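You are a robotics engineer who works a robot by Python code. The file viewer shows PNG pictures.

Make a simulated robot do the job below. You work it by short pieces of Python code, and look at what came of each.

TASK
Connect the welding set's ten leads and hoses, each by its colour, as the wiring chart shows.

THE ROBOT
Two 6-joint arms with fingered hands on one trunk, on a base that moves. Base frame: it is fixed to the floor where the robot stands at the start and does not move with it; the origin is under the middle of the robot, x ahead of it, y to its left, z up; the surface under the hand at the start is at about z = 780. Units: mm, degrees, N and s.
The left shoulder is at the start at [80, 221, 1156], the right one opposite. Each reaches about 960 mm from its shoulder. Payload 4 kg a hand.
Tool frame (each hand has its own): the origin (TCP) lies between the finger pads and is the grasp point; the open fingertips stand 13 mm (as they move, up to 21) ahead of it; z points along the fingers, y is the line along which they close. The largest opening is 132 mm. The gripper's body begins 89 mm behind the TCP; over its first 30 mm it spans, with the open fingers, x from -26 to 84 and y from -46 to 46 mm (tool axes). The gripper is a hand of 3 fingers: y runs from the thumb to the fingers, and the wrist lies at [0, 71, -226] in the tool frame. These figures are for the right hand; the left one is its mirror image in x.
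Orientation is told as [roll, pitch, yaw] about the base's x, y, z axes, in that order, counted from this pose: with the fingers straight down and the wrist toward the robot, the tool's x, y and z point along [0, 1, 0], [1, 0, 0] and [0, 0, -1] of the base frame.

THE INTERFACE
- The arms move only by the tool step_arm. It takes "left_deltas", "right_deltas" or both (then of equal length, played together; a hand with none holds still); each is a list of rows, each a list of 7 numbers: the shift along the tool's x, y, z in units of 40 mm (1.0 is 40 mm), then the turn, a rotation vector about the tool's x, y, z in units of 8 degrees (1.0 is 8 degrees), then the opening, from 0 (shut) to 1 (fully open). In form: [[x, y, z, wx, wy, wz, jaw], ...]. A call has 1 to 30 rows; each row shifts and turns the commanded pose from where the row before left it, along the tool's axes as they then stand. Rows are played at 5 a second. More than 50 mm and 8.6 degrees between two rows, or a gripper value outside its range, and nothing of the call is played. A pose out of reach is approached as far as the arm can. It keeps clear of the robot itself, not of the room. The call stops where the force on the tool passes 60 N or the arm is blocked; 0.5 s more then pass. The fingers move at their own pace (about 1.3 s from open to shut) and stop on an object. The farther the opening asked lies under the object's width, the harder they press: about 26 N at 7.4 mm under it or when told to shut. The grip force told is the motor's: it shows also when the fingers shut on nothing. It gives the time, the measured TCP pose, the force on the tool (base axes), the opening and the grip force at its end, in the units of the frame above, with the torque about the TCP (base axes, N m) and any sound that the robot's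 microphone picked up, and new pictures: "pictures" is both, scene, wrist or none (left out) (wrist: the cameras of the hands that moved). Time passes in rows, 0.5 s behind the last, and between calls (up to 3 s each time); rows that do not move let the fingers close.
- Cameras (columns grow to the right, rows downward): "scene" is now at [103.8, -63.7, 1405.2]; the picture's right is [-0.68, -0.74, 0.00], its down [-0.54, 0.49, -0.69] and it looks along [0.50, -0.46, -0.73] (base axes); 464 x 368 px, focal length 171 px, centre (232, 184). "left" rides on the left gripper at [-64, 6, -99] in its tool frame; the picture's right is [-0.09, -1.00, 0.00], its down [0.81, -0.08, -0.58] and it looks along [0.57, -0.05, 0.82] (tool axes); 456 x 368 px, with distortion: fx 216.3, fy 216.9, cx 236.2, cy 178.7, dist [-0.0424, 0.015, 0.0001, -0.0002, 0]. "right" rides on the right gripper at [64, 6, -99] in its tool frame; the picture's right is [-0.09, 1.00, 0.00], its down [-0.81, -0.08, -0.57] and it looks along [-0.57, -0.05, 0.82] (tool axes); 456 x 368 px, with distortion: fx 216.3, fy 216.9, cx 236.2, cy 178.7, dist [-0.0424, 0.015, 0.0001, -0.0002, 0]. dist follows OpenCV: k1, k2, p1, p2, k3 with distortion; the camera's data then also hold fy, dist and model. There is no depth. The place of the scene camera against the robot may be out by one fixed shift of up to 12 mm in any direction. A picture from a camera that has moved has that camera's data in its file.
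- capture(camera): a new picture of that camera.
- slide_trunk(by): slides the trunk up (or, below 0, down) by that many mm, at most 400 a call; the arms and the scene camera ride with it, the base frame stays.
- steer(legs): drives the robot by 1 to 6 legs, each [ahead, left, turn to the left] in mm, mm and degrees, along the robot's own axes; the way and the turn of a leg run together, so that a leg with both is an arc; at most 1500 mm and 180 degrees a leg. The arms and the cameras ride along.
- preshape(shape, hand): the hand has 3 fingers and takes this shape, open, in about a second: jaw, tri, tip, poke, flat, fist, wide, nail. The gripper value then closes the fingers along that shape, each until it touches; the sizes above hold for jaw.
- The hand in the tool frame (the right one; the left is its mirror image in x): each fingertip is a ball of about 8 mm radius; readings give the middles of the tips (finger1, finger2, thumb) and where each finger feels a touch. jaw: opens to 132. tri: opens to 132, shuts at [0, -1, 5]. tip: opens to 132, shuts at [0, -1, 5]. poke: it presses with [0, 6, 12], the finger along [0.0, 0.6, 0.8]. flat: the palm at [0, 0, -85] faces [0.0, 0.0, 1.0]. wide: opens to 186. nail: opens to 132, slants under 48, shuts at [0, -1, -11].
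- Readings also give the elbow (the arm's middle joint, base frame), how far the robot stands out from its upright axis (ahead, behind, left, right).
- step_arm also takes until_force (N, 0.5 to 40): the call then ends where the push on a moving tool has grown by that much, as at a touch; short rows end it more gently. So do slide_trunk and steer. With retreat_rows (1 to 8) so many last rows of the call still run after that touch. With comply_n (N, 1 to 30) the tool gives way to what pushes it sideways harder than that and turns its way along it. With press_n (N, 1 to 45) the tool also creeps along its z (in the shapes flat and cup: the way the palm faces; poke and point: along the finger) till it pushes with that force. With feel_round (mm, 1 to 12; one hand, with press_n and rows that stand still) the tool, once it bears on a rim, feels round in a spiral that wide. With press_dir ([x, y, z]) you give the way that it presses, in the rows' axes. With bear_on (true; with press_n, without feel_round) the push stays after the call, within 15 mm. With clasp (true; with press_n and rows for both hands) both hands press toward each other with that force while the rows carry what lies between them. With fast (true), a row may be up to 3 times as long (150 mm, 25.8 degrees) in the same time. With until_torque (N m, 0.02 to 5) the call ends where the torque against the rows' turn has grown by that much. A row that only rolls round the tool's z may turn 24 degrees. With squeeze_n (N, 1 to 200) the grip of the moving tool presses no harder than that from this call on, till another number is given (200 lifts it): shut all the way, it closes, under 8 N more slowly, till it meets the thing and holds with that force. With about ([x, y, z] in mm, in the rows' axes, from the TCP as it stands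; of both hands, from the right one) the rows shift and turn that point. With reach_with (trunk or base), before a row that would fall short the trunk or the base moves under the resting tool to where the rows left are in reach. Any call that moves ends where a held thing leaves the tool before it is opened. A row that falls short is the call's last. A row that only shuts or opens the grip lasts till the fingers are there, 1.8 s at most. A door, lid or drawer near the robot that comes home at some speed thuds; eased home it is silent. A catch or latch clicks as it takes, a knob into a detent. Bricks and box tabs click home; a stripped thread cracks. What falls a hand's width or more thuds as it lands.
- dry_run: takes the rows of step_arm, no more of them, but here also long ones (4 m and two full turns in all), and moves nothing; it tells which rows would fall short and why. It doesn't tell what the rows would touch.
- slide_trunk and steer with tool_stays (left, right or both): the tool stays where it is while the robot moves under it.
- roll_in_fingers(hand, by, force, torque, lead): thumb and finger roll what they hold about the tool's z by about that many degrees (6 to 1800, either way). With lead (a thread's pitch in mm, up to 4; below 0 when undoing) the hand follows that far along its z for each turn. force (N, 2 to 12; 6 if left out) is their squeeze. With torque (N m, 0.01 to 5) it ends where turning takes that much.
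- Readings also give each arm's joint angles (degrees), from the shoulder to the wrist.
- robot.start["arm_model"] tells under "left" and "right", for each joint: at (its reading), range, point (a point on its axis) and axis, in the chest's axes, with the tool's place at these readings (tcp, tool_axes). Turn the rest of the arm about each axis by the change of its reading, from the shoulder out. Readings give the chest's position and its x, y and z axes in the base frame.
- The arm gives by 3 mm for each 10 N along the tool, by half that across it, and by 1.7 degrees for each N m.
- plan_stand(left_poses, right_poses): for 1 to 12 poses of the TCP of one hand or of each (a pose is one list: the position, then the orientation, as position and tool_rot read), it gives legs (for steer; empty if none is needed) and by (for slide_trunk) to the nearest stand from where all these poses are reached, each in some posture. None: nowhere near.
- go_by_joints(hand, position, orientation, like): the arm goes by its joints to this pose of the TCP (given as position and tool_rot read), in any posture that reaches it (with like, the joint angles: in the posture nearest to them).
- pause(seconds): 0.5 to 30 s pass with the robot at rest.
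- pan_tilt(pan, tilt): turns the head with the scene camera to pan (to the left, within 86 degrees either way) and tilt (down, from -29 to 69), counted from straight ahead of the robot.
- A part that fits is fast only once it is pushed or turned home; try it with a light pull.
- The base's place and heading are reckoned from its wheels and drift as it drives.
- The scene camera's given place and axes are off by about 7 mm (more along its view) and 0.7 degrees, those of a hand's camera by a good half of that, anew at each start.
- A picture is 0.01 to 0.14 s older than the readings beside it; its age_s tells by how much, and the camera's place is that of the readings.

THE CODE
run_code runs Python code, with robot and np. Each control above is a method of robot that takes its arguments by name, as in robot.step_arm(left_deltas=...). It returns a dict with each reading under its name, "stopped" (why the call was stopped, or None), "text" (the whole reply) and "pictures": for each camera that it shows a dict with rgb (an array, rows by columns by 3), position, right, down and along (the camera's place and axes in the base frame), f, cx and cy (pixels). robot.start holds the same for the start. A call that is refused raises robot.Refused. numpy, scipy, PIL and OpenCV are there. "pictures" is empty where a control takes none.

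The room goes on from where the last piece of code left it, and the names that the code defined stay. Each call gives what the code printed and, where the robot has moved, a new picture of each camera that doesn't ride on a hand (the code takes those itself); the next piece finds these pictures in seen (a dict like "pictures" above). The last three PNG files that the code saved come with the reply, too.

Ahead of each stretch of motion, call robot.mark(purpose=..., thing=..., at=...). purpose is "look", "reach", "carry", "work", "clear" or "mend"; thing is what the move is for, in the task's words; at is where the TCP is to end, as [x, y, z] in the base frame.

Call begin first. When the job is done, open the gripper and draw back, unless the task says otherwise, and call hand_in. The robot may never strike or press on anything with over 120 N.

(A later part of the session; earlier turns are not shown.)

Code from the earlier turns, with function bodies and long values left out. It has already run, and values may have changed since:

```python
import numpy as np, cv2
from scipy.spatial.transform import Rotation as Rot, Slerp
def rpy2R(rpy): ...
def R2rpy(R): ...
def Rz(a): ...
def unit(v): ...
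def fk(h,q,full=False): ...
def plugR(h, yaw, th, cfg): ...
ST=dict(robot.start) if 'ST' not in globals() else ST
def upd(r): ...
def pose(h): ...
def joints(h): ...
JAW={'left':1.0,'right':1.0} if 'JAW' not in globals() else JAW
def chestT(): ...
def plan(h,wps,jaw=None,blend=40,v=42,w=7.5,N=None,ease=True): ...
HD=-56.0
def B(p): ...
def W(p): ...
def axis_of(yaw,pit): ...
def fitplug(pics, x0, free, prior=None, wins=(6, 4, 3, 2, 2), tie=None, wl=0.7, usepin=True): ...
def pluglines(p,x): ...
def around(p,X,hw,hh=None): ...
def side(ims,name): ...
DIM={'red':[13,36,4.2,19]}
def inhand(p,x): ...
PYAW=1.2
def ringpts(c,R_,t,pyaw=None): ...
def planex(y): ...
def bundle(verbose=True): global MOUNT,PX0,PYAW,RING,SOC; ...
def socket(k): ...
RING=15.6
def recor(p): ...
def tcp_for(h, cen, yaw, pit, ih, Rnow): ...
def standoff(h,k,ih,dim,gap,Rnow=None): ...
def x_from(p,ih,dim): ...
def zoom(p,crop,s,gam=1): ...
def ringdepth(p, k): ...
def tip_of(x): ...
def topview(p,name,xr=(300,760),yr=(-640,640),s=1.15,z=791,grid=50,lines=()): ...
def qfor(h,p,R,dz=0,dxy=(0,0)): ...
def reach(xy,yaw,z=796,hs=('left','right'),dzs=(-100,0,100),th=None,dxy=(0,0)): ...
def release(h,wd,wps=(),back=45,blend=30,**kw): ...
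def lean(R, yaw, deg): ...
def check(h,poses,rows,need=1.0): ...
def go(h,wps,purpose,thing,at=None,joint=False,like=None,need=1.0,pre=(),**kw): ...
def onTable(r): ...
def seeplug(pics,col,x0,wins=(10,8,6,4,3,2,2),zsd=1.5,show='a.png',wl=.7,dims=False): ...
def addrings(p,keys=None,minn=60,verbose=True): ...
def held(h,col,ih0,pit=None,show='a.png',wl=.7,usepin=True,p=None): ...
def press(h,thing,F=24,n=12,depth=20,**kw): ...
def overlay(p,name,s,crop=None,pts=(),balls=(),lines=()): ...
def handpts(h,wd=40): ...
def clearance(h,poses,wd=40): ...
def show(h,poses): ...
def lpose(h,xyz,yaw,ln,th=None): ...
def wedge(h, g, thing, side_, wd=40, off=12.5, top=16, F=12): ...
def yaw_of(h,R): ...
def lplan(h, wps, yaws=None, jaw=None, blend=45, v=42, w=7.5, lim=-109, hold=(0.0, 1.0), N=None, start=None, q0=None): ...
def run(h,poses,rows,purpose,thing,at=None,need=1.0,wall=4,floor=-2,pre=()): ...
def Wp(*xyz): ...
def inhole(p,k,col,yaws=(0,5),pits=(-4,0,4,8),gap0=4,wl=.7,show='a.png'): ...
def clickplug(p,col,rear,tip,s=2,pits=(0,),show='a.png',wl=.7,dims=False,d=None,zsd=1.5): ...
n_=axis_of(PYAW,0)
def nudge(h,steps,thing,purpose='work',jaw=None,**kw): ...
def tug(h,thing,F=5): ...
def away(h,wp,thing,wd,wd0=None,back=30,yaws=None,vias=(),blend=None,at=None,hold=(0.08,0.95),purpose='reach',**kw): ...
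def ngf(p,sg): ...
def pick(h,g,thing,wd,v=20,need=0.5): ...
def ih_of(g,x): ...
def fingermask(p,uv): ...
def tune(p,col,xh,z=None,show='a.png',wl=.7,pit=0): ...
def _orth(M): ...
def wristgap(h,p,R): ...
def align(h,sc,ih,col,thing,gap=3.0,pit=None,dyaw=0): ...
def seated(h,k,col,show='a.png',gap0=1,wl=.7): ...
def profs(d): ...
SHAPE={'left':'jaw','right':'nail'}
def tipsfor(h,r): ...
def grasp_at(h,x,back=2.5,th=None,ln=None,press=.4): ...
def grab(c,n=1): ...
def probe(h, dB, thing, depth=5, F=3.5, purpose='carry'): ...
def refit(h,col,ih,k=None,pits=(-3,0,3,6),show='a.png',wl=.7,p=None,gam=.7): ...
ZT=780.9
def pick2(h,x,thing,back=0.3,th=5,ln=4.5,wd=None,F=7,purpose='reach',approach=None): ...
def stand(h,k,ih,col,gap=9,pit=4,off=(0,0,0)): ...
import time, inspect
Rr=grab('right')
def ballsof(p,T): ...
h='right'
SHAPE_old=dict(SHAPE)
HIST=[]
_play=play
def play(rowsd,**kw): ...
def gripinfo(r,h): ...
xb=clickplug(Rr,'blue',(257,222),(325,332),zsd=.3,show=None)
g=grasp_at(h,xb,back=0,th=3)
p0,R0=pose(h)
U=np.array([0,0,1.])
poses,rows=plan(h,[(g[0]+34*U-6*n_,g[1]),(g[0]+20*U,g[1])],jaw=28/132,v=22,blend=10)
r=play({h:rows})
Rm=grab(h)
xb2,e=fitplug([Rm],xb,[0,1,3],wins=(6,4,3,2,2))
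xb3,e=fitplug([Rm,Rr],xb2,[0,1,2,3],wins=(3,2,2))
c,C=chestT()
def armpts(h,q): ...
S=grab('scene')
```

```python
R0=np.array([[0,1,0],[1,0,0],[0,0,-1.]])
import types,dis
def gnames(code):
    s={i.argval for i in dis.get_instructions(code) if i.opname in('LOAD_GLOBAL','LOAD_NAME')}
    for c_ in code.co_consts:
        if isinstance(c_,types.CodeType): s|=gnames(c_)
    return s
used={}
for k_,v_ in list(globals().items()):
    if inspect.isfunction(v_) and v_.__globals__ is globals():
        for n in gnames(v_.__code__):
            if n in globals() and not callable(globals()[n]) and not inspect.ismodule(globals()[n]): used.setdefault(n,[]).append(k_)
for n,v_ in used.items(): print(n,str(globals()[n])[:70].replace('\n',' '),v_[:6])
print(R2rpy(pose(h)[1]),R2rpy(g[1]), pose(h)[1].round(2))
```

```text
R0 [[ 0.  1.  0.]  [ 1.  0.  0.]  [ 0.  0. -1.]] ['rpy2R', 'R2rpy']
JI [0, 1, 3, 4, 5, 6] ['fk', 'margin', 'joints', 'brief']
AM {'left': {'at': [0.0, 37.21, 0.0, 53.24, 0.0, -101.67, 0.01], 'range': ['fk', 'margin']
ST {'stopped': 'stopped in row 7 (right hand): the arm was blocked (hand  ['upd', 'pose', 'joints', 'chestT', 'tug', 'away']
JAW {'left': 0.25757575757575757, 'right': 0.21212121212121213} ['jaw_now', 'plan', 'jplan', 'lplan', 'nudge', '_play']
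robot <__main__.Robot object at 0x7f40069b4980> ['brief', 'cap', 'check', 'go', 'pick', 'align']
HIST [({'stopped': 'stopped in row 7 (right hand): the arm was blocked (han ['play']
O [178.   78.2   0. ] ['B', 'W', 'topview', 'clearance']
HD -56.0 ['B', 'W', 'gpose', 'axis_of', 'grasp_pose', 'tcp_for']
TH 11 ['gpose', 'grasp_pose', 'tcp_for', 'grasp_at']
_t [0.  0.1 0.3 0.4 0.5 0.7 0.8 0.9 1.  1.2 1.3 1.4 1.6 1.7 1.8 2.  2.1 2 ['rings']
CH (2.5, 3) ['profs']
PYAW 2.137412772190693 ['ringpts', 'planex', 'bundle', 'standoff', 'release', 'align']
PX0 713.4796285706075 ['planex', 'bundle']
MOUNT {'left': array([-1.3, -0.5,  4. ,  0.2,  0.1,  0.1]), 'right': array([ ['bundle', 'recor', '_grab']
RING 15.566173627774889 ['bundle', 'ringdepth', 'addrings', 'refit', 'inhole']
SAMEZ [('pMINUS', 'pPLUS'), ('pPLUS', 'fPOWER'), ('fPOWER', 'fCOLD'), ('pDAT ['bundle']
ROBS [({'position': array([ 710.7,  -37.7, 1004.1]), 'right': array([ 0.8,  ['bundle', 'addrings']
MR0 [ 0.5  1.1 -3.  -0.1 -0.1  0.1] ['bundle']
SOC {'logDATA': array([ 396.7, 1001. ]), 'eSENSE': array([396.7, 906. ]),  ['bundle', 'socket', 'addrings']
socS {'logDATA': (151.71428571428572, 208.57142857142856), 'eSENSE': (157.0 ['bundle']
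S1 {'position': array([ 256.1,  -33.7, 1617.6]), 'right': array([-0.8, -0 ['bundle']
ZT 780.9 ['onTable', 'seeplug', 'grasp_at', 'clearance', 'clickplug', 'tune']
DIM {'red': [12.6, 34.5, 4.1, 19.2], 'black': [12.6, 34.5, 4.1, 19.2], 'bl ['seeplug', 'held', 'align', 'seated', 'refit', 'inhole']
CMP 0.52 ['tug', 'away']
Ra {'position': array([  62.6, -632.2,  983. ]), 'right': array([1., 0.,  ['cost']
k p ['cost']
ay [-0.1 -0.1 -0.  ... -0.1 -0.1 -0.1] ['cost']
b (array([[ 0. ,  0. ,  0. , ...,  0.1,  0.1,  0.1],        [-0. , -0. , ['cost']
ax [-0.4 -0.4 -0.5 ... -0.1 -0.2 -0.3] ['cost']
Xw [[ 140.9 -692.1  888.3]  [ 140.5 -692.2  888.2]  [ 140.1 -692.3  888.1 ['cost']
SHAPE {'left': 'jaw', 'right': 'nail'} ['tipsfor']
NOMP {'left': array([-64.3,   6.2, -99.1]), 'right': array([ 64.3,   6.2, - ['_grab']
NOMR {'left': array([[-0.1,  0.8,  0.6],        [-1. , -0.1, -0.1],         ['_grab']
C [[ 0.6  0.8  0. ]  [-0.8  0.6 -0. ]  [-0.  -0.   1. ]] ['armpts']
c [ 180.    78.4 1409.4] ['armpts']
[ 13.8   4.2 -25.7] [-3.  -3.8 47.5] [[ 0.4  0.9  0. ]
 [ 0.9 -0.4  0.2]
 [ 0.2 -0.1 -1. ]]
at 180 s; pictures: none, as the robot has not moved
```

```python
print([ (i.opname,i.argval) for i in dis.get_instructions(pose) if 'LOAD' in i.opname])
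print([ (i.argval) for i in dis.get_instructions(upd) if 'LOAD' in i.opname])
print([ (i.argval) for i in dis.get_instructions(rpy2R) if 'LOAD' in i.opname], [ (i.argval) for i in dis.get_instructions(R2rpy) if 'LOAD' in i.opname])
upd(r); print(ST['right_tool_rot'],R2rpy(pose(h)[1]), R2rpy(rpy2R([5.2,-5,10.1])))
def fkcheck(h):
    c,C=chestT(); o=fk(h,joints(h)); return c+C@o[0],C@o[1]
print(fkcheck(h),pose(h))
```

```text
[('LOAD_GLOBAL', 'np'), ('LOAD_ATTR', 'array'), ('LOAD_GLOBAL', 'ST'), ('LOAD_FAST', 'h'), ('LOAD_CONST', '_position'), ('LOAD_GLOBAL', 'float'), ('LOAD_GLOBAL', 'rpy2R'), ('LOAD_GLOBAL', 'ST'), ('LOAD_FAST', 'h'), ('LOAD_CONST', '_tool_rot')]
['r', 'items', 'k', ('pictures', 'text'), 'v', 'ST', 'k', 'r']
['Rot', 'from_euler', 'xyz', 'rpy', True, ('degrees',), 'as_matrix', 'R0'] ['Rot', 'from_matrix', 'R', 'R0', 'T', 'as_euler', 'xyz', True, ('degrees',)]
[5.2, -5.0, 10.1] [ 5.2 -5.  10.1] [ 5.2 -5.  10.1]
(array([ 351.6, -578. ,  805.6]), array([[-0.2,  1. ,  0.1],
       [ 1. ,  0.2,  0.1],
       [ 0.1,  0.1, -1. ]])) (array([ 353.2, -579.3,  804.8]), array([[-0.2,  1. ,  0.1],
       [ 1. ,  0.2,  0.1],
       [ 0.1,  0.1, -1. ]]))
at 180 s; pictures: none, as the robot has not moved
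```

```python
_CONST={k_:np.array(globals()[k_],float).copy() for k_ in ['R0','O','HD','TH','CH','ZT','CMP','JI']}
def guard():
    for k_,v_ in _CONST.items(): assert np.allclose(np.array(globals()[k_],float),v_),k_
def play(rowsd,**kw):
    guard(); r=_play(rowsd,**kw); HIST.append(({k:v for k,v in r.items() if k not in('pictures',)},kw)); return r
Rm=grab(h); print(Rm['tips'],B(Rm['tcp']),R2rpy(Rm['R']))
xb2,e=fitplug([Rm],xb,[0,1,3],wins=(6,4,3,2,2)); print(xb2,e)
side([overlay(Rm,None,5,(170,110,330,260),balls=ballsof(Rm,r['right_fingertips']),lines=pluglines(Rm,xb2))],'a.png')
g=grasp_at(h,xb2,back=0,th=3.5)
poses,rows=plan(h,[(g[0]+24*U-5*n_,g[1])],jaw=32/132,v=22,w=6,blend=10)
for p_,R_ in poses: print(B(p_).round(0),np.round(R2rpy(R_),1),np.round(wristgap(h,p_,R_)))
print(wristgap(h,*pose(h)))
```

```text
[[ 12.5  14.6 -14.5]
 [-12.7  14.6 -15.2]
 [  0.3 -12.7 -18.7]] [ 643.9 -222.6  805.3] [ 5.2 -5.1 10.1]
[ 691.3 -236.7  789.9   12.6    0.     8.9   35.     3.4   15.9] 0.18875131057559025
[ 647. -224.  805.] [ 4.5 -5.2 13.1] [  -1. 1035.]
[ 654. -226.  805.] [ 3.2 -5.3 18.5] [   2. 1035.]
[ 660. -228.  804.] [ 1.8 -5.3 24. ] [   5. 1035.]
[ 666. -230.  804.] [ 0.5 -5.2 29.5] [   9. 1035.]
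[ 673. -232.  803.] [-0.8 -4.9 34.9] [  13. 1034.]
[ 679. -234.  803.] [-2.1 -4.5 40.4] [  17. 1033.]
[ 684. -235.  802.] [-3.1 -4.1 44.7] [  20. 1032.]
[ 686. -236.  802.] [-3.5 -3.9 46.6] [  22. 1032.]
(np.float64(-2.0712449277403735), np.float64(1035.27673273525))
at 180 s; pictures: a.png
```

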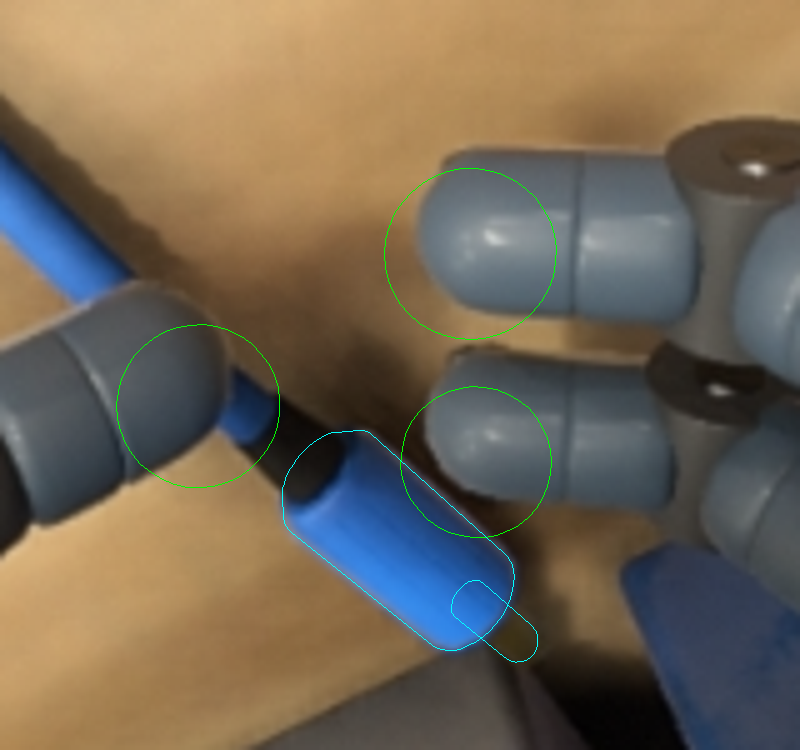

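```python
poses,rows=plan(h,[(g[0]+22*U-3*n_,g[1])],jaw=28/132,v=22,w=6.5,blend=10)
for rw in rows: rw[6]=28/132
check(h,poses,rows,.5); robot.mark(purpose='mend',thing='blue plug',at=g[0].round().tolist()); r=play({h:rows}); gripinfo(r,h)
Rn=grab(h); xb3,e=fitplug([Rn],xb2,[0,1,3],wins=(6,4,3,2,2)); print(xb3,e); xb4,e=fitplug([Rn],xb3,[0,1,2,3],wins=(3,2,2)); print(xb4,e)
side([overlay(Rn,None,2),overlay(Rn,None,6,(180,105,300,228),balls=ballsof(Rn,r['right_fingertips']),lines=pluglines(Rn,xb3))],'a.png')
```

```text
right margin 22.1 end q [ -3.  37.  41. -37. -73. -88.]
t 181.7 stopped: None {}
  right [368.1, -625.9, 796.6] [-3.6, -4.0, 46.9] F [0.6, 0.5, 0.6] M [0.03, 0.0, 0.02] w 28.5 g 0.1 q [ -3.   35.8  43.9 -36.7 -73.2 -89.1]
  >> right joints allow a turn about the tool's z of: [20.0, -60.0]
  >> the right wrist leant on something, up to 13 N
  >> stops so far: 1
  t 181.7 width 28.5 tips [[12.3, 22.3, -11.2], [-11.6, 21.5, -11.1], [0.6, -22.8, -12.2]] touch None F [-0.1  0.8  0.6] M [2. 2. 2.]
[ 689.9 -238.6  789.9   13.3    0.     8.9   35.     3.4   15.9] 0.17290511106251957
[ 690.7 -238.4  788.9   13.4    0.     8.9   35.     3.4   15.9] 0.1279451346599074
at 182 s; pictures: scene, a.png
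```

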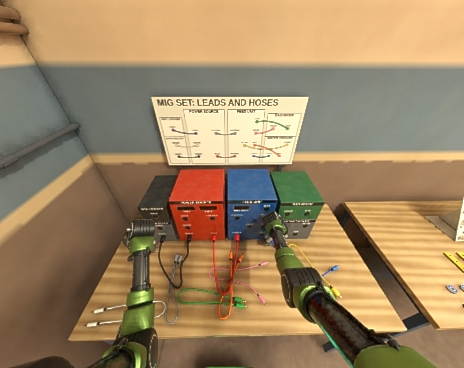

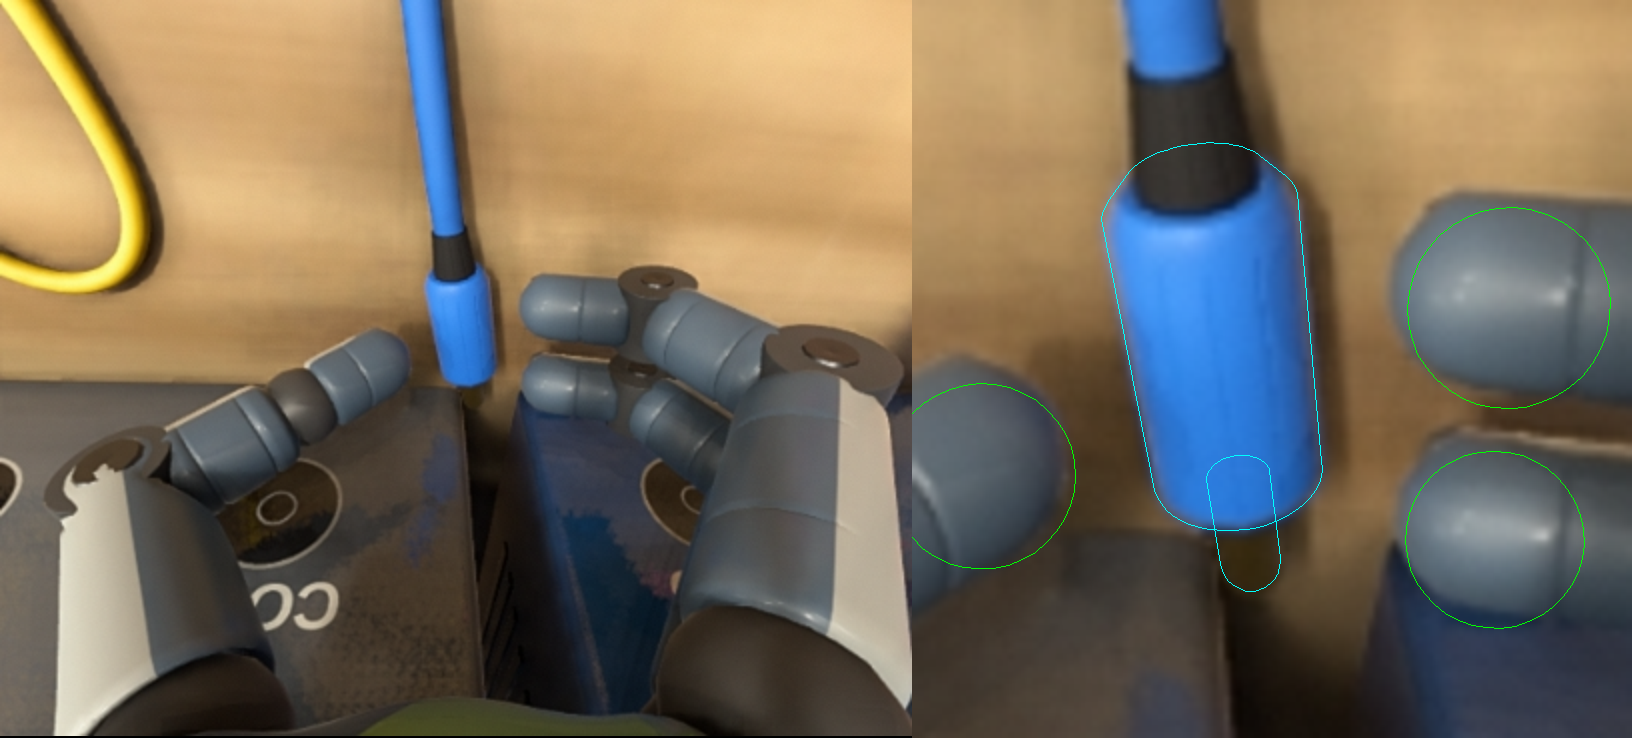

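```python
def pick3(h,x,thing,back=0,th=3,wd=None,F=4,purpose='reach',dln=0,hover=11.3):
    g=grasp_at(h,x,back=back,th=th); T=tipsfor(h,x[5]); U=np.array([0,0,1.]); wd=wd or 2*x[5]+10
    if dln:
        hz=T@plugR(h,x[3]+HD,th+x[4],'A')[2]; g=grasp_at(h,x,back=back,th=th,ln=np.degrees((hz[2]-hz[0])/(2*x[5]+16))+dln)
    g[0][2]+=ZT+hover-(g[0]+T@g[1].T)[:,2].min(); p0,R_=pose(h); wps=[g]
    if p0[2]-g[0][2]>24: wps=[(g[0]+18*U,g[1])]+wps
    elif np.linalg.norm((p0-g[0])[:2])>2: wps=[(g[0]+.45*(p0[2]-g[0][2])*U,g[1])]+wps
    poses,rows=plan(h,wps,jaw=wd/132,v=15,w=6,blend=6); check(h,poses,rows,.5)
    robot.mark(purpose=purpose,thing=thing,at=g[0].round().tolist())
    r=play({h:rows}); dn=(g[1].T@-U).tolist()
    r=play({h:[[0,0,0,0,0,0,wd/132]]*3+[[0,0,0,0,0,0,0]]*2},press_n=F,press_dir=dn,squeeze_n=200); gripinfo(r,h); print('  bench',B(r[h+'_position']),'aim',B(g[0]))
    return r,g
xb=(xb3+xb4)/2; xb[2]=789.7
r,g=pick3(h,xb,'blue plug',back=0.3,th=3,wd=28,purpose='mend',dln=.7)
Ro=grab(h); xo,e=fitplug([Ro],x_from(Ro,ih_of(g,xb),DIM['blue']),range(4),wins=(5,3,2,2)); ih=inhand(Ro,xo); print(xo,e,ih)
st=stand(h,'fCOLD',ih,'blue',gap=8,pit=6)
p0=pose(h)[0]
poses,rows=plan(h,[(p0+14*U-10*n_,Slerp([0,1],Rot.from_matrix([pose(h)[1],st[1]]))(.3).as_matrix()),st],v=20,w=5,blend=10); check(h,poses,rows,.5)
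robot.mark(purpose='carry',thing='blue plug to feed unit COLD',at=st[0].round().tolist()); r=play({h:rows}); gripinfo(r,h)
Rp,x1,ih1,sc=refit(h,'blue',ih,'fCOLD',pits=(-3,0,3,6))
```

```text
right margin 31.4 end q [ -3.  40.  33. -37. -68. -86.]
t 182.7 stopped: None {}
  right [365.7, -626.8, 783.0] [-3.1, -4.5, 47.3] F [0.3, -0.9, 0.2] M [0.01, 0.04, 0.02] w 28.5 g 0.0 q [ -2.7  37.5  38.4 -36.8 -70.  -87.8]
  >> right joints allow a turn about the tool's z of: [10.0, -60.0]
  >> stops so far: 1
t 184.8 stopped: None {}
  right [366.5, -624.4, 777.9] [-3.1, -4.4, 47.2] F [0.0, 0.5, 2.5] M [0.0, 0.02, 0.0] w 14.9 g 26.0 q [ -2.7  38.3  35.8 -37.3 -68.7 -86.7]
  >> left_mean force: [-0.02, 0.09, -0.1]
  >> right_mean force: [-0.34, -0.12, 1.93]
  >> right_touch: [[8.7, 9.7, -10.4], [-12.1, 8.7, -10.9], [0.6, -9.0, -12.1]]
  >> right joints allow a turn about the tool's z of: [10.0, -60.0]
  >> stops so far: 1
  t 184.8 width 14.9 tips [[12.6, 14.2, -12.3], [-12.1, 14.6, -12.5], [-0.1, -14.6, -15.4]] touch [[8.7, 9.7, -10.4], [-12.1, 8.7, -10.9], [0.6, -9.0, -12.1]] F [-0.4  0.3  2.5] M [-2.  1.  0.]
  bench [ 687.9 -236.6  777.9] aim [ 689.8 -237.7  780.9]
[ 690.5 -238.6  789.6   13.9   -0.     8.9   35.     3.4   15.9] 0.25143860068743884 (array([ -2.1,  -1. , -11.6]), array([-1. ,  0. ,  0.1]))
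right margin 30.4 end q [-12.  33.  49. -41. -85. -71.]
t 186.4 stopped: None {}
  right [418.6, -577.8, 814.2] [-8.8, 0.0, 35.5] F [-0.8, 0.2, 0.2] M [-0.01, 0.03, 0.07] w 13.9 g 26.0 q [-12.   32.5  51.2 -41.  -85.3 -71.9]
  >> right_touch: [[9.2, 7.7, -11.2], [-11.4, 8.2, -11.1], [0.2, -8.8, -12.0]]
  >> right joints allow a turn about the tool's z of: [50.0, -90.0]
  >> stops so far: 1
  t 186.4 width 13.9 tips [[12.0, 12.5, -11.9], [-12.1, 14.6, -12.5], [0.4, -14.3, -14.5]] touch [[9.2, 7.7, -11.2], [-11.4, 8.2, -11.1], [0.2, -8.8, -12.0]] F [-0.6 -0.6  0.2] M [-3.  1.  7.]
  scan (pitch, err, depth in hand, tip z) [(2.7, 0.15, -10.8, 827.0), (5.7, 0.27, -10.0, 828.0), (8.7, 0.18, -9.3, 829.0), (11.7, 0.24, -8.1, 829.6)]
held [ 680.1 -169.7  825.4    2.8    2.7] err 0.15 tip [ 713.5 -168.1  827. ] in hand [ -3.3  -1.8 -10.8] [-99.4   2.2  10.5]
socket [ 719.4 -169.5  830. ] (map [ 719.7 -167.3  830.4] ) ring pts 78 err 0.07  socket - tip [ 5.9 -1.4  3. ]
at 187 s; pictures: scene, a.png
```

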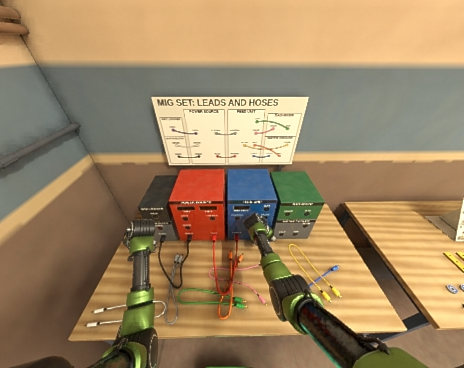

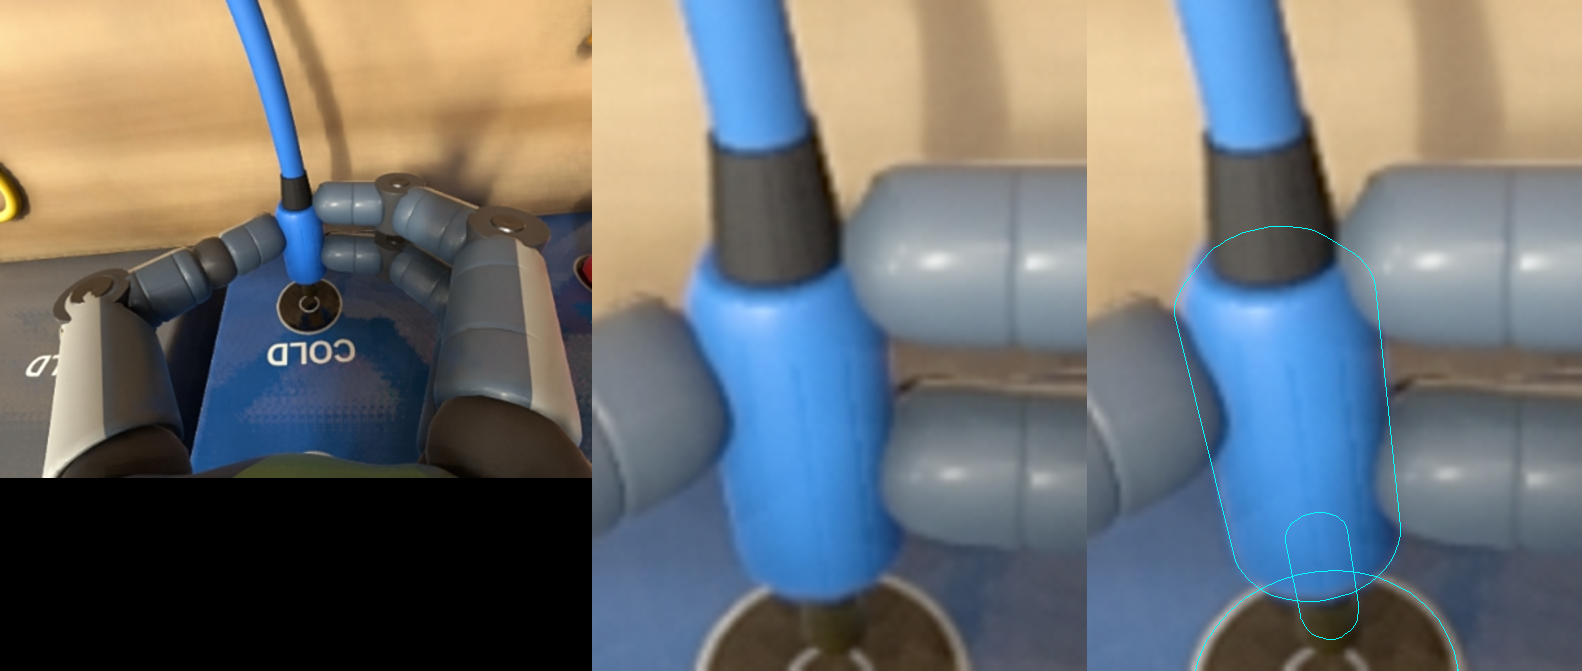

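```python
Rq,x2,ih2,sc2=refit(h,'blue',ih1,'fCOLD',pits=(0,2,4,6))
print(ih2)
```

```text
scan (pitch, err, depth in hand, tip z) [(2.7, 0.24, -8.9, 825.2), (4.7, 0.32, -8.5, 826.0), (6.7, 0.28, -8.0, 826.6), (8.7, 0.32, -7.6, 827.5)]
held [ 681.3 -170.2  823.6    1.     2.7] err 0.24 tip [ 714.6 -169.6  825.2] in hand [-4.1 -2.1 -8.9] [-99.4  -0.8  10.5]
socket [ 719.4 -169.8  830. ] (map [ 719.7 -167.3  830.4] ) ring pts 80 err 0.08  socket - tip [ 4.7 -0.1  4.8]
(array([-4.1, -2.1, -8.9]), array([-1. , -0. ,  0.1]))
at 190 s; pictures: a.png
```

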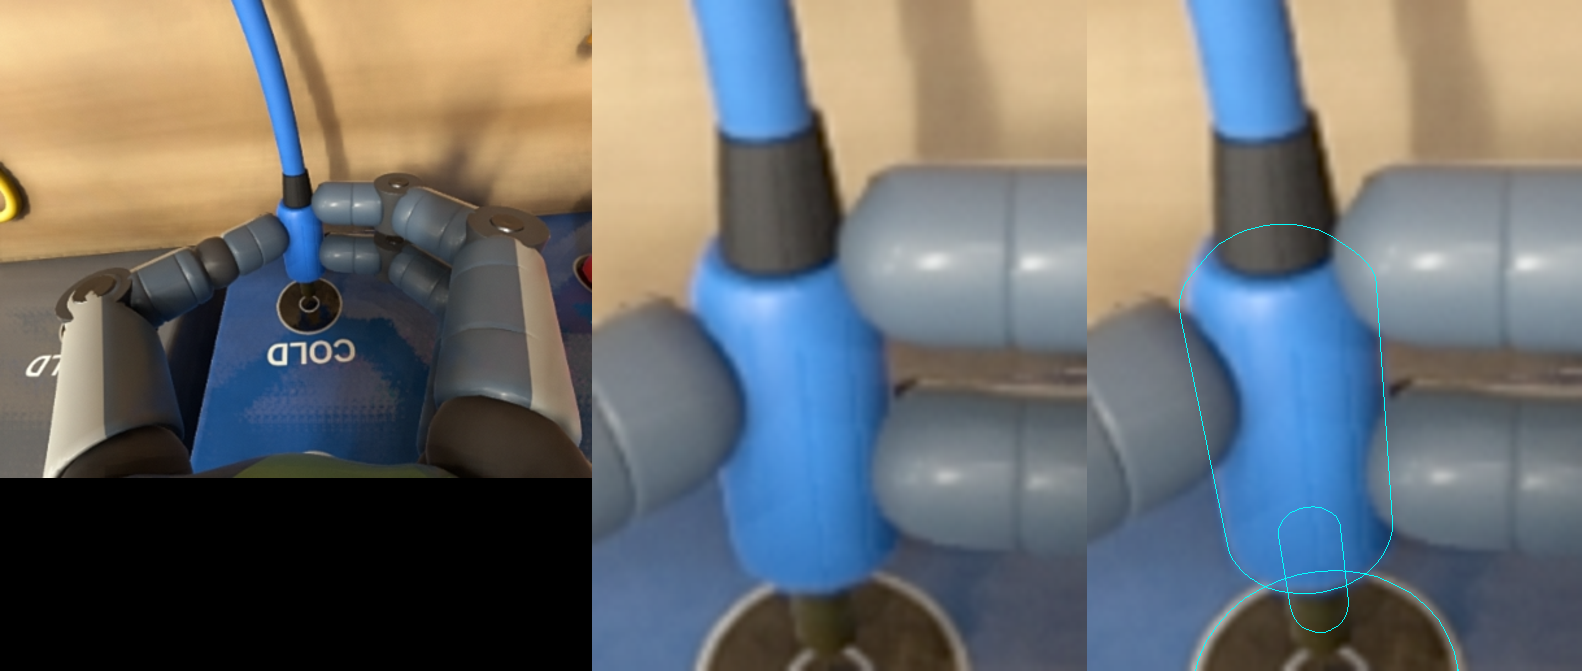

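```python
Rs=grab(h); side([overlay(Rs,None,2)],'a.png')
```

```text
at 192 s; pictures: a.png
```

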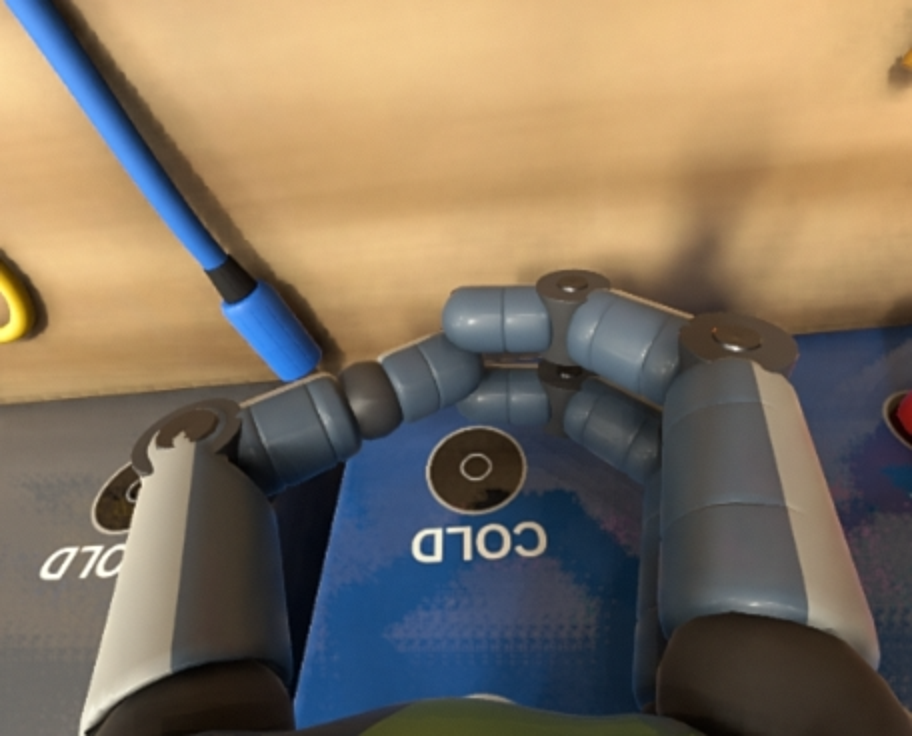

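```python
def fit2(p,d,ih,creep=1.3,sphi=2.5,dphi=0,wl=.7,say=True):
    x00=x_from(p,ih,d); xa,_=fitplug([p],x00,[0,1,3],wins=(7,5,3),wl=wl); out=[]
    for dp in (-4,0,4,8):
        x0=xa.copy(); x0[4]+=dp+dphi; x_,e=fitplug([p],x0,range(4),wins=(4,3,2,2),wl=wl); i_=inhand(p,x_)[0]; out.append((dp+dphi,e,i_[0],i_[2],tip_of(x_)[2],x_))
    A=np.array([o[:5] for o in out]); f=np.linspace(-8,16,97)+dphi
    al=np.polyval(np.polyfit(A[:,0],A[:,2],1),f); de=np.polyval(np.polyfit(A[:,0],A[:,3],1),f)
    cost=((f-dphi)/sphi)**2+((de-ih[0][2]-creep)/(.5+.3*creep))**2+((al-ih[0][0])/1.2)**2; fb=f[cost.argmin()]
    X=np.array([o[5] for o in out]); x=np.array([np.polyval(np.polyfit(A[:,0],X[:,j],1),fb) for j in range(9)])
    if say: print('  scan',A.round(2).tolist(),'-> dpitch %.1f cost %.1f'%(fb,cost.min())); print('  held',x[:5],'tip',tip_of(x),'in hand',inhand(p,x)[0])
    return x,inhand(p,x),float(A[:,1].min())
t_=time.time(); x_,i_,e_=fit2(Rp,DIM['blue'],ih); print(time.time()-t_)
t_=time.time(); print(ringdepth(Rp,'fCOLD')[0],time.time()-t_)
x_,i_,e_=fit2(Rq,DIM['blue'],ih,creep=3.2)
print([i.argval for i in dis.get_instructions(press) if i.opname in('LOAD_CONST','LOAD_GLOBAL','LOAD_ATTR','KW_NAMES')])
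print([i.argval for i in dis.get_instructions(_play) if i.opname in('LOAD_CONST','LOAD_GLOBAL','LOAD_ATTR','KW_NAMES')])
xb=clickplug(Rs,'blue',(240,292),(326,380),zsd=.3)
```

```text
scan [[-4.0, 0.14, -3.11, -11.16, 826.72], [0.0, 0.27, -3.47, -10.03, 827.99], [4.0, 0.16, -3.76, -8.88, 829.2], [8.0, 0.26, -4.09, -7.81, 830.47]] -> dpitch -0.5 cost 1.3
  held [ 680.3 -169.7  824.8    2.7    5.2] tip [ 713.6 -168.1  827.8] in hand [ -3.4  -1.8 -10.2]
0.6573607921600342
[ 719.4 -169.5  830. ] 0.08468866348266602
  scan [[-4.0, 0.25, -1.45, -11.65, 826.93], [0.0, 0.32, -4.12, -8.32, 826.37], [4.0, 0.28, -4.38, -7.37, 827.78], [8.0, 0.24, -4.84, -6.2, 828.98]] -> dpitch 0.0 cost 1.2
  held [ 680.3 -170.   823.8    0.3    5.7] tip [ 713.5 -169.8  827.1] in hand [-3.2 -1.8 -9.2]
['axis_of', 'PYAW', 0, 'pose', 'robot', 'mark', 'work', 'round', 'tolist', ('purpose', 'thing', 'at'), 'play', (0, 0, 0, 0, 0, 0, 0), 'T', 'tolist', ('press_n', 'press_dir'), 'print', '  went', 'Rz', 'HD', 'pose', 0, 'F', 'Rz', 'HD', 'np', 'array', '_ft_force']
['len', 'next', 'iter', 'values', None, 'int', 'np', 'ceil', 30, 'int', 'np', 'ceil', 'range', 0, 'upd', 'robot', 'step_arm', (), 'items', '_deltas', 'items', -1, 6, 'JAW', 'stopped', 'brief', 'tuple']
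blue [ 690.4 -238.4  789.8   13.8    0.     8.9   35.     3.4   15.9] err 0.11 click length 45.6
at 192 s; pictures: a.png
```

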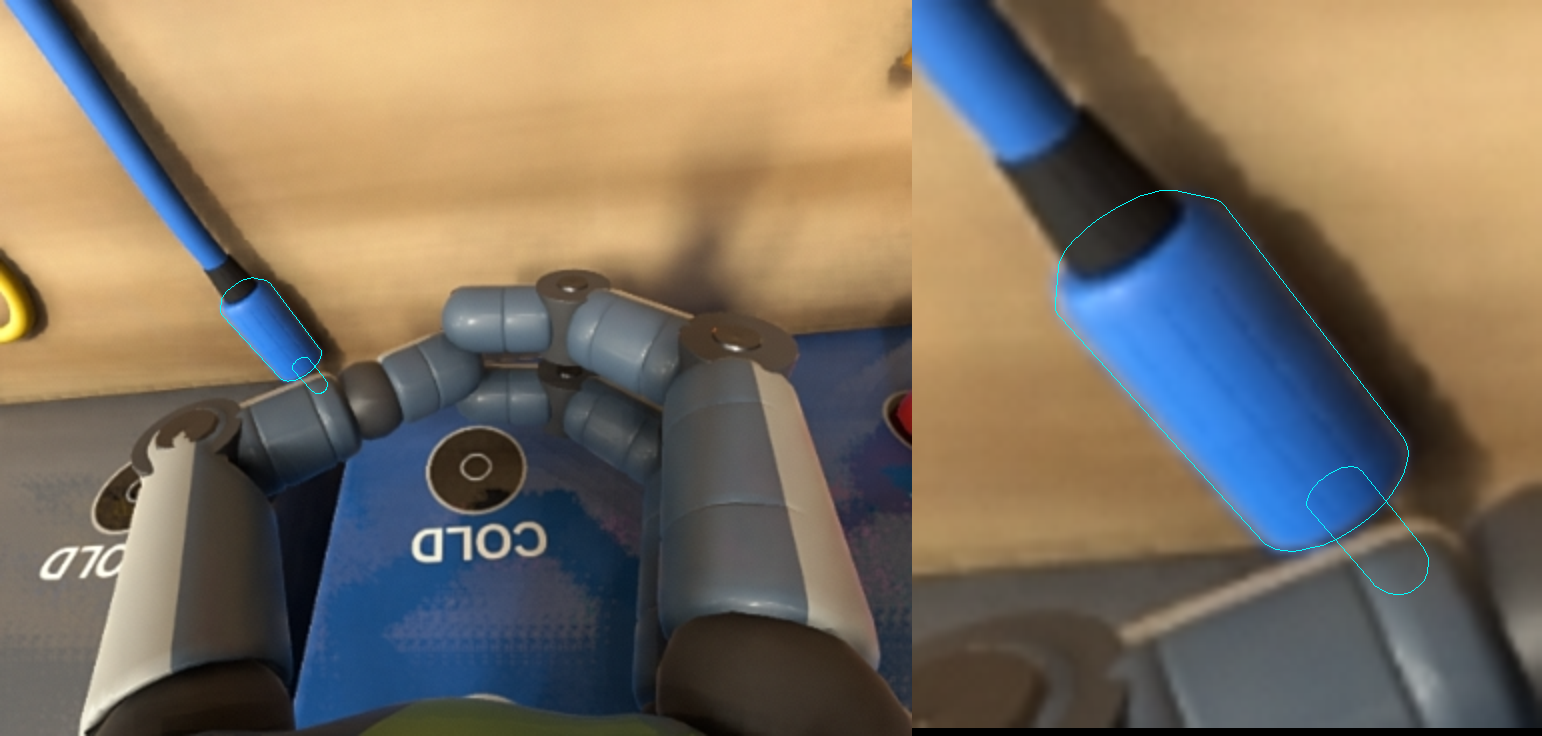

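```python
from scipy.stats import siegelslopes
def fit2(p,d,ih,creep=1.3,sphi=2.5,dphi=0,wl=.7,say=True):
    x00=x_from(p,ih,d); x00[4]+=dphi; x00[2]-=creep; xa,_=fitplug([p],x00,[0,1,3],wins=(7,5,3),wl=wl); out=[]; o=B(p['position']); v=unit(xa[:3]-o)
    for dp in (-5,-2.5,0,2.5,5):
        x0=xa.copy(); x0[4]+=dp; x0[:3]+=.33*dp*v; x_,e=fitplug([p],x0,range(4),wins=(4,3,2,2),wl=wl); i_=inhand(p,x_)[0]; out.append((dp+dphi,e,i_[0],i_[2],tip_of(x_)[2],x_))
    A=np.array([o[:5] for o in out]); f=np.linspace(-12,12,97)+dphi; ln=lambda y,t:np.polyval(tuple(siegelslopes(y,A[:,0])),t)
    cost=((f-dphi)/sphi)**2+((ln(A[:,3],f)-ih[0][2]-creep)/(.5+.3*creep))**2+((ln(A[:,2],f)-ih[0][0])/1.2)**2; fb=f[cost.argmin()]
    X=np.array([o[5] for o in out]); x=np.array([ln(X[:,j],fb) for j in range(9)])
    if say: print('  scan',A.round(2).tolist(),'-> dpitch %.1f cost %.1f'%(fb,cost.min())); print('  held',x[:5],'tip',tip_of(x),'in hand',inhand(p,x)[0])
    return x,inhand(p,x),float(np.median(A[:,1]))
def gaps(h,poses): return min(wristgap(h,*q_)[0] if wristgap(h,*q_)[1]<1165 else 99 for q_ in poses)
LAST={}
def sheet(name='a.png'):
    ims=[]
    for p_,L_ in LAST.get('pics',[])[-5:]:
        q=dict(p_); q['rgb']=(255*(p_['rgb']/255.)**.7).astype(np.uint8); ims.append(overlay(q,None,4.2,(190,115,285,265),lines=L_))
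    side(ims,name)
def lost(r): return bool(r['stopped'] and 'left the tool' in r['stopped'])
def insert(h,k,col,ih,thing,creep=1.3,sphi=2.5,dphi=0,up=.5,F=28,d=None,sq=200):
    d=d if d is not None else DIM[col]; n=axis_of(PYAW,0); nb=Rz(-HD)@n
    p=grab(h); x,ih1,e=fit2(p,d,ih,creep,sphi,dphi); sc,f=ringdepth(p,k); dB=sc-tip_of(x)+[0,0,up]; LAST.update(x=x,ih1=ih1,sc=sc)
    LAST['pics'].append((p,pluglines(p,x)+[ringpts(sc,RING,np.linspace(0,6.3,40))])); print('  socket',sc,'ring err %.2f n %d'%(f['err'],f['n']),'to go',dB)
    if e>.8 or np.abs(dB[1:]).max()>14 or not -1<dB[0]<22: print('  DOUBT'); return 'doubt'
    p0=pose(h)[0]; L=dB@nb; r=probe(h,dB,thing,depth=8.5,F=4); gripinfo(r,h)
    if lost(r): return 'lost'
    dep=(pose(h)[0]-p0)@n-L; print('  pin in by %.1f'%dep); LAST['pics'].append((grab(h),[]))
    if dep<3.5:
        robot.mark(purpose='work',thing=thing,at=(p0+n*(L+d[3])).round().tolist())
        r=play({h:[[0,0,0,0,0,0,0]]*2},press_n=F*.8,press_dir=(pose(h)[1].T@n).tolist(),feel_round=3.5,squeeze_n=sq); gripinfo(r,h)
        if lost(r): return 'lost'
        dep=(pose(h)[0]-p0)@n-L; print('  pin in by %.1f'%dep); LAST['pics'].append((grab(h),[]))
        if dep<5: return 'missed'
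        if 'snap' in str(r.get('heard')): return 'snap'
    r=press(h,thing,F=F,n=7,squeeze_n=sq); gripinfo(r,h); print('  pin in by %.1f'%((pose(h)[0]-p0)@n-L)); LAST['pics'].append((grab(h),[]))
    return 'snap' if 'snap' in str(r.get('heard')) else 'pressed'
def pick3(h,x,thing,back=0,th=3,wd=None,F=5,purpose='reach',dln=2.5,hover=11.3,sq=20):
    T=tipsfor(h,x[5]); U=np.array([0,0,1.]); wd=wd or 2*x[5]+10
    hz=T@plugR(h,x[3]+HD,th+x[4],'A')[2]; g=grasp_at(h,x,back=back,th=th,ln=np.degrees((hz[2]-hz[0])/(2*x[5]+16))+dln)
    g[0][2]+=ZT+hover-(g[0]+T@g[1].T)[:,2].min(); p0,R_=pose(h); wps=[g]
    if p0[2]-g[0][2]>24: wps=[(g[0]+18*U,g[1])]+wps
    elif np.linalg.norm((p0-g[0])[:2])>2: wps=[(g[0]+.45*(p0[2]-g[0][2])*U,g[1])]+wps
    poses,rows=plan(h,wps,jaw=wd/132,v=15,w=6,blend=6); check(h,poses,rows,.5); assert gaps(h,poses)>5
    robot.mark(purpose=purpose,thing=thing,at=g[0].round().tolist())
    r=play({h:rows}); assert not r['stopped']; dn=(g[1].T@-U).tolist()
    r=play({h:[[0,0,0,0,0,0,wd/132]]*3+[[0,0,0,0,0,0,0]]*2},press_n=F,press_dir=dn,squeeze_n=sq); gripinfo(r,h); print('  bench',B(r[h+'_position']),'aim',B(g[0]))
    p=grab(h); x0=x_from(p,ih_of(g,x),x[5:]); x0[2]=x[2]; x0[4]=x[4]
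    xo,e=fitplug([p],x0,range(4),wins=(5,3,2,2),prior={2:.25}); ih=inhand(p,xo); print('  gripped',xo[:5],'err %.2f'%e,ih[0],ih[1]*100)
    LAST.clear(); LAST.update(pics=[(p,pluglines(p,xo))],ih=ih,g=g,t0=r['time'],w0=r[h+'_gripper_width'])
    assert abs(r[h+'_gripper_width']-(2*x[5]-2.5))<3 and e<.8,'grip doubtful'
    return r,ih
def hover_over(h,x,thing,th=3,dz=17,purpose='reach',wd=None,ln=6):
    g=grasp_at(h,x,back=.8,th=th,ln=ln); U=np.array([0,0,1.]); wd=wd or 2*x[5]+10
    poses,rows=plan(h,[(g[0]+(dz+12)*U-3*n_,g[1]),(g[0]+dz*U,g[1])],jaw=wd/132,v=22,w=6,blend=10)
    for rw in rows: rw[6]=wd/132
    check(h,poses,rows,.5); print('  wrist gap',gaps(h,poses)); assert gaps(h,poses)>6
    robot.mark(purpose=purpose,thing=thing,at=g[0].round().tolist()); r=play({h:rows}); assert not r['stopped']
    p=grab(h); x2,e=fitplug([p],x,[0,1,2,3],wins=(6,4,3,2,2),prior={2:.5}); print('  from above',x2[:5],'err %.2f'%e); assert e<.6; LAST['hover']=p
    return x2
def job():
    x=hover_over(h,xb,'blue plug',purpose='mend')
    r,ih=pick3(h,x,'blue plug',back=.6,th=3,purpose='mend')
    st=stand(h,'fCOLD',ih,'blue',gap=8,pit=6,off=(0,-1.5,1.2)); p0,R_=pose(h); U=np.array([0,0,1.])
    poses,rows=plan(h,[(p0+14*U-10*n_,Slerp([0,1],Rot.from_matrix([R_,st[1]]))(.3).as_matrix()),st],v=22,w=5,blend=10); check(h,poses,rows,.5)
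    robot.mark(purpose='carry',thing='blue plug to feed unit COLD',at=st[0].round().tolist()); r=play({h:rows}); gripinfo(r,h)
    if lost(r): return 'lost'
    return insert(h,'fCOLD','blue',ih,'blue plug into feed unit COLD')
print(job()); sheet()
```

```text
right margin 31.9 end q [ -2.  38.  40. -35. -71. -91.]
  wrist gap 15.968448356046054
t 193.5 stopped: None {}
  right [366.5, -624.9, 794.4] [-3.2, -5.8, 47.6] F [-0.2, 0.4, -0.5] M [0.03, -0.03, 0.02] w 27.3 g 0.0 q [ -2.2  36.3  42.8 -34.8 -72.1 -91. ]
  >> right joints allow a turn about the tool's z of: [20.0, -60.0]
  >> stops so far: 1
  from above [ 690.7 -239.3  789.7   13.8    0. ] err 0.15
right margin 31.9 end q [ -2.  40.  34. -35. -68. -88.]
t 194.5 stopped: None {}
  right [367.6, -626.0, 782.4] [-3.1, -6.3, 47.6] F [0.7, 0.0, 0.5] M [0.01, 0.0, 0.02] w 27.3 g 0.1 q [ -2.   37.7  38.  -34.9 -69.2 -89.3]
  >> right joints allow a turn about the tool's z of: [10.0, -60.0]
  >> stops so far: 1
t 196.5 stopped: None {}
  right [367.4, -625.6, 778.6] [-3.2, -6.2, 47.7] F [0.3, 0.3, 1.0] M [0.01, 0.03, 0.05] w 14.8 g 20.1 q [ -2.   38.4  36.2 -35.2 -68.2 -88.5]
  >> left_mean force: [0.03, -0.1, 0.02]
  >> right_mean force: [-0.47, -0.56, 3.04]
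  >> right_touch: [[9.2, 7.4, -11.7], [-12.4, 8.0, -10.9], [0.3, -8.8, -11.6]]
  >> right joints allow a turn about the tool's z of: [10.0, -60.0]
  >> stops so far: 1
  t 196.5 width 14.8 tips [[12.3, 13.7, -10.9], [-12.7, 13.9, -11.0], [0.0, -13.9, -14.2]] touch [[9.2, 7.4, -11.7], [-12.4, 8.0, -10.9], [0.3, -8.8, -11.6]] F [-0.1  0.4  1. ] M [-2.  3.  5.]
  bench [ 689.4 -236.5  778.6] aim [ 689.8 -238.2  781.4]
  gripped [ 690.5 -239.2  789.6   14.1    0. ] err 0.27 [ -0.8  -0.9 -11.3] [-99.8   0.5   5.6]
right margin 30.5 end q [-12.  33.  50. -41. -84. -72.]
t 198.3 stopped: None {}
  right [416.3, -577.9, 815.7] [-9.1, -0.1, 36.0] F [-0.3, -0.3, 0.1] M [-0.01, -0.01, 0.05] w 14.1 g 20.1 q [-11.7  32.   52.4 -40.8 -85.2 -72.7]
  >> right_touch: [[10.4, 7.8, -11.2], [-12.1, 8.6, -9.6], [0.0, -9.2, -12.8]]
  >> right joints allow a turn about the tool's z of: [60.0, -80.0]
  >> stops so far: 1
  t 198.3 width 14.1 tips [[11.9, 12.6, -11.5], [-12.7, 13.9, -11.0], [0.0, -13.9, -14.2]] touch [[10.4, 7.8, -11.2], [-12.1, 8.6, -9.6], [0.0, -9.2, -12.8]] F [ 0.1 -0.4  0.1] M [ 0. -1.  5.]
  scan [[-5.0, 0.29, -2.18, -10.38, 826.15], [-2.5, 0.31, -1.79, -10.17, 827.34], [0.0, 0.26, -2.03, -9.56, 828.22], [2.5, 0.33, -1.8, -9.36, 829.44], [5.0, 0.2, -2.46, -8.09, 829.72]] -> dpitch -0.8 cost 1.3
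  held [ 678.8 -171.4  825.1    3.3    4.9] tip [ 712.  -169.5  827.9] in hand [-2.  -1.4 -9.7]
  socket [ 719.1 -169.6  829.1] ring err 0.09 n 78 to go [ 7.1 -0.   1.6]
t 200.8 stopped: stopped in row 7 (right hand): the force on the tool changed by as much as was asked; the commanded pose now lies on the row's line, as far along as the tool got {}
  right [422.0, -589.1, 816.9] [-9.0, -0.1, 36.0] F [-1.8, 1.3, -0.5] M [-0.02, 0.0, 0.02] w 13.4 g 19.6 q [-11.5  34.7  48.1 -40.9 -83.8 -71.9]
  >> right_touch: [[8.7, 7.6, -9.3], [-12.4, 7.7, -10.4], [0.0, -7.4, -11.8]]
  >> right joints allow a turn about the tool's z of: [40.0, -80.0]
  >> stops so far: 1
  >> stopped in row 7 (right hand): the force on the tool changed by as much as was asked; the commanded pose now lies on the row's line, as far along as the tool got
  went [11.4 -0.9  1.7] F [-2.1 -0.8 -0.5] M [-1.1 -1.7  2. ]
  t 200.8 width 13.4 tips [[11.9, 12.6, -11.5], [-12.2, 13.3, -12.0], [0.0, -13.9, -14.2]] touch [[8.7, 7.6, -9.3], [-12.4, 7.7, -10.4], [0.0, -7.4, -11.8]] F [-2.1 -0.8 -0.5] M [-1. -2.  2.]
  pin in by 4.3
t 202.5 stopped: None {}
  right [424.6, -594.2, 817.5] [-8.8, 0.0, 36.0] F [-17.0, 23.7, 7.2] M [-0.21, -0.17, 0.03] w 13.6 g 26.2 q [-11.3  37.9  41.9 -41.2 -81.9 -70.4]
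  >> left_mean force: [0.04, 0.02, 0.11]
  >> right_mean force: [-10.62, 14.96, 3.12]
  >> right_touch: [[10.6, 8.1, -11.2], [-11.2, 9.1, -10.1], [0.4, -8.4, -13.4]]
  >> right joints allow a turn about the tool's z of: [20.0, -80.0]
  >> stops so far: 1
  went [ 5.6 -0.9  0.1] F [-29.2  -0.8   7.2]
  t 202.5 width 13.6 tips [[11.9, 12.6, -11.5], [-11.7, 13.7, -11.5], [0.5, -12.5, -15.3]] touch [[10.6, 8.1, -11.2], [-11.2, 9.1, -10.1], [0.4, -8.4, -13.4]] F [-29.2  -0.8   7.2] M [  2. -27.   3.]
  pin in by 10.0
pressed
at 203 s; pictures: scene, a.png
```

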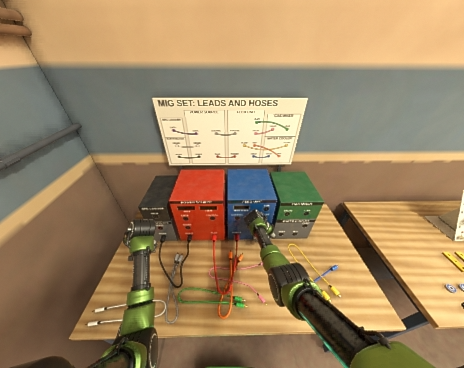

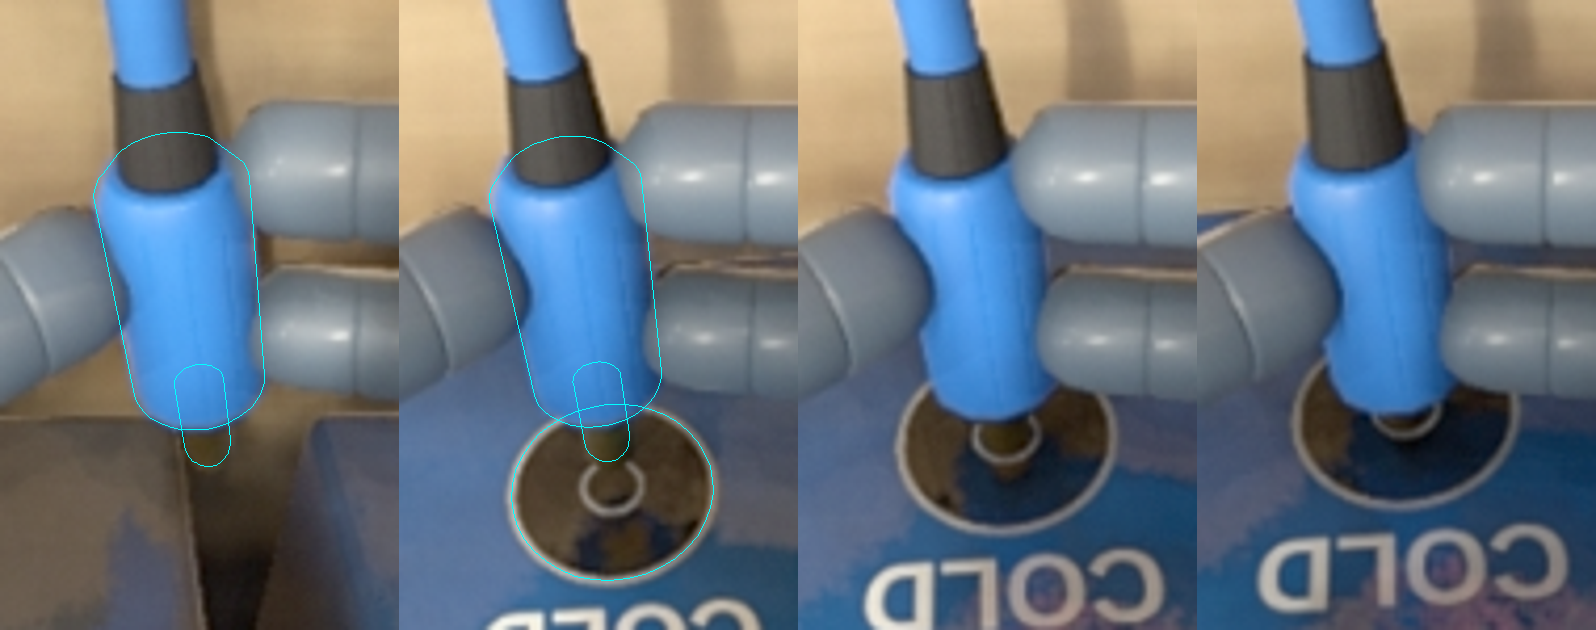

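```python
pA=grab(h); p0=pose(h)[0]
r=press(h,'blue plug into feed unit COLD',F=37,n=6); gripinfo(r,h); print(r.get('heard'))
LAST['pics']+=[(pA,[]),(grab(h),[])]; sheet()
```

```text
t 203.9 stopped: None {}
  right [427.4, -594.9, 817.7] [-8.8, 0.1, 36.0] F [-19.4, 28.0, 7.9] M [-0.34, -0.19, 0.06] w 14.1 g 26.3 q [-11.2  39.1  39.7 -41.4 -81.  -69.8]
  >> left_mean force: [0.07, 0.04, 0.19]
  >> right_mean force: [-18.83, 27.1, 6.8]
  >> right_touch: [[11.1, 8.0, -10.9], [-12.5, 9.4, -12.2], [-0.2, -6.5, -13.2]]
  >> right joints allow a turn about the tool's z of: [10.0, -80.0]
  >> stops so far: 1
  went [1.2 1.1 0.2] F [-34.1  -0.4   7.9]
  t 203.9 width 14.1 tips [[11.4, 14.3, -12.3], [-11.7, 13.7, -11.5], [0.2, -12.1, -15.2]] touch [[11.1, 8.0, -10.9], [-12.5, 9.4, -12.2], [-0.2, -6.5, -13.2]] F [-34.1  -0.4   7.9] M [ -3. -39.   6.]
None
at 204 s; pictures: scene, a.png
```

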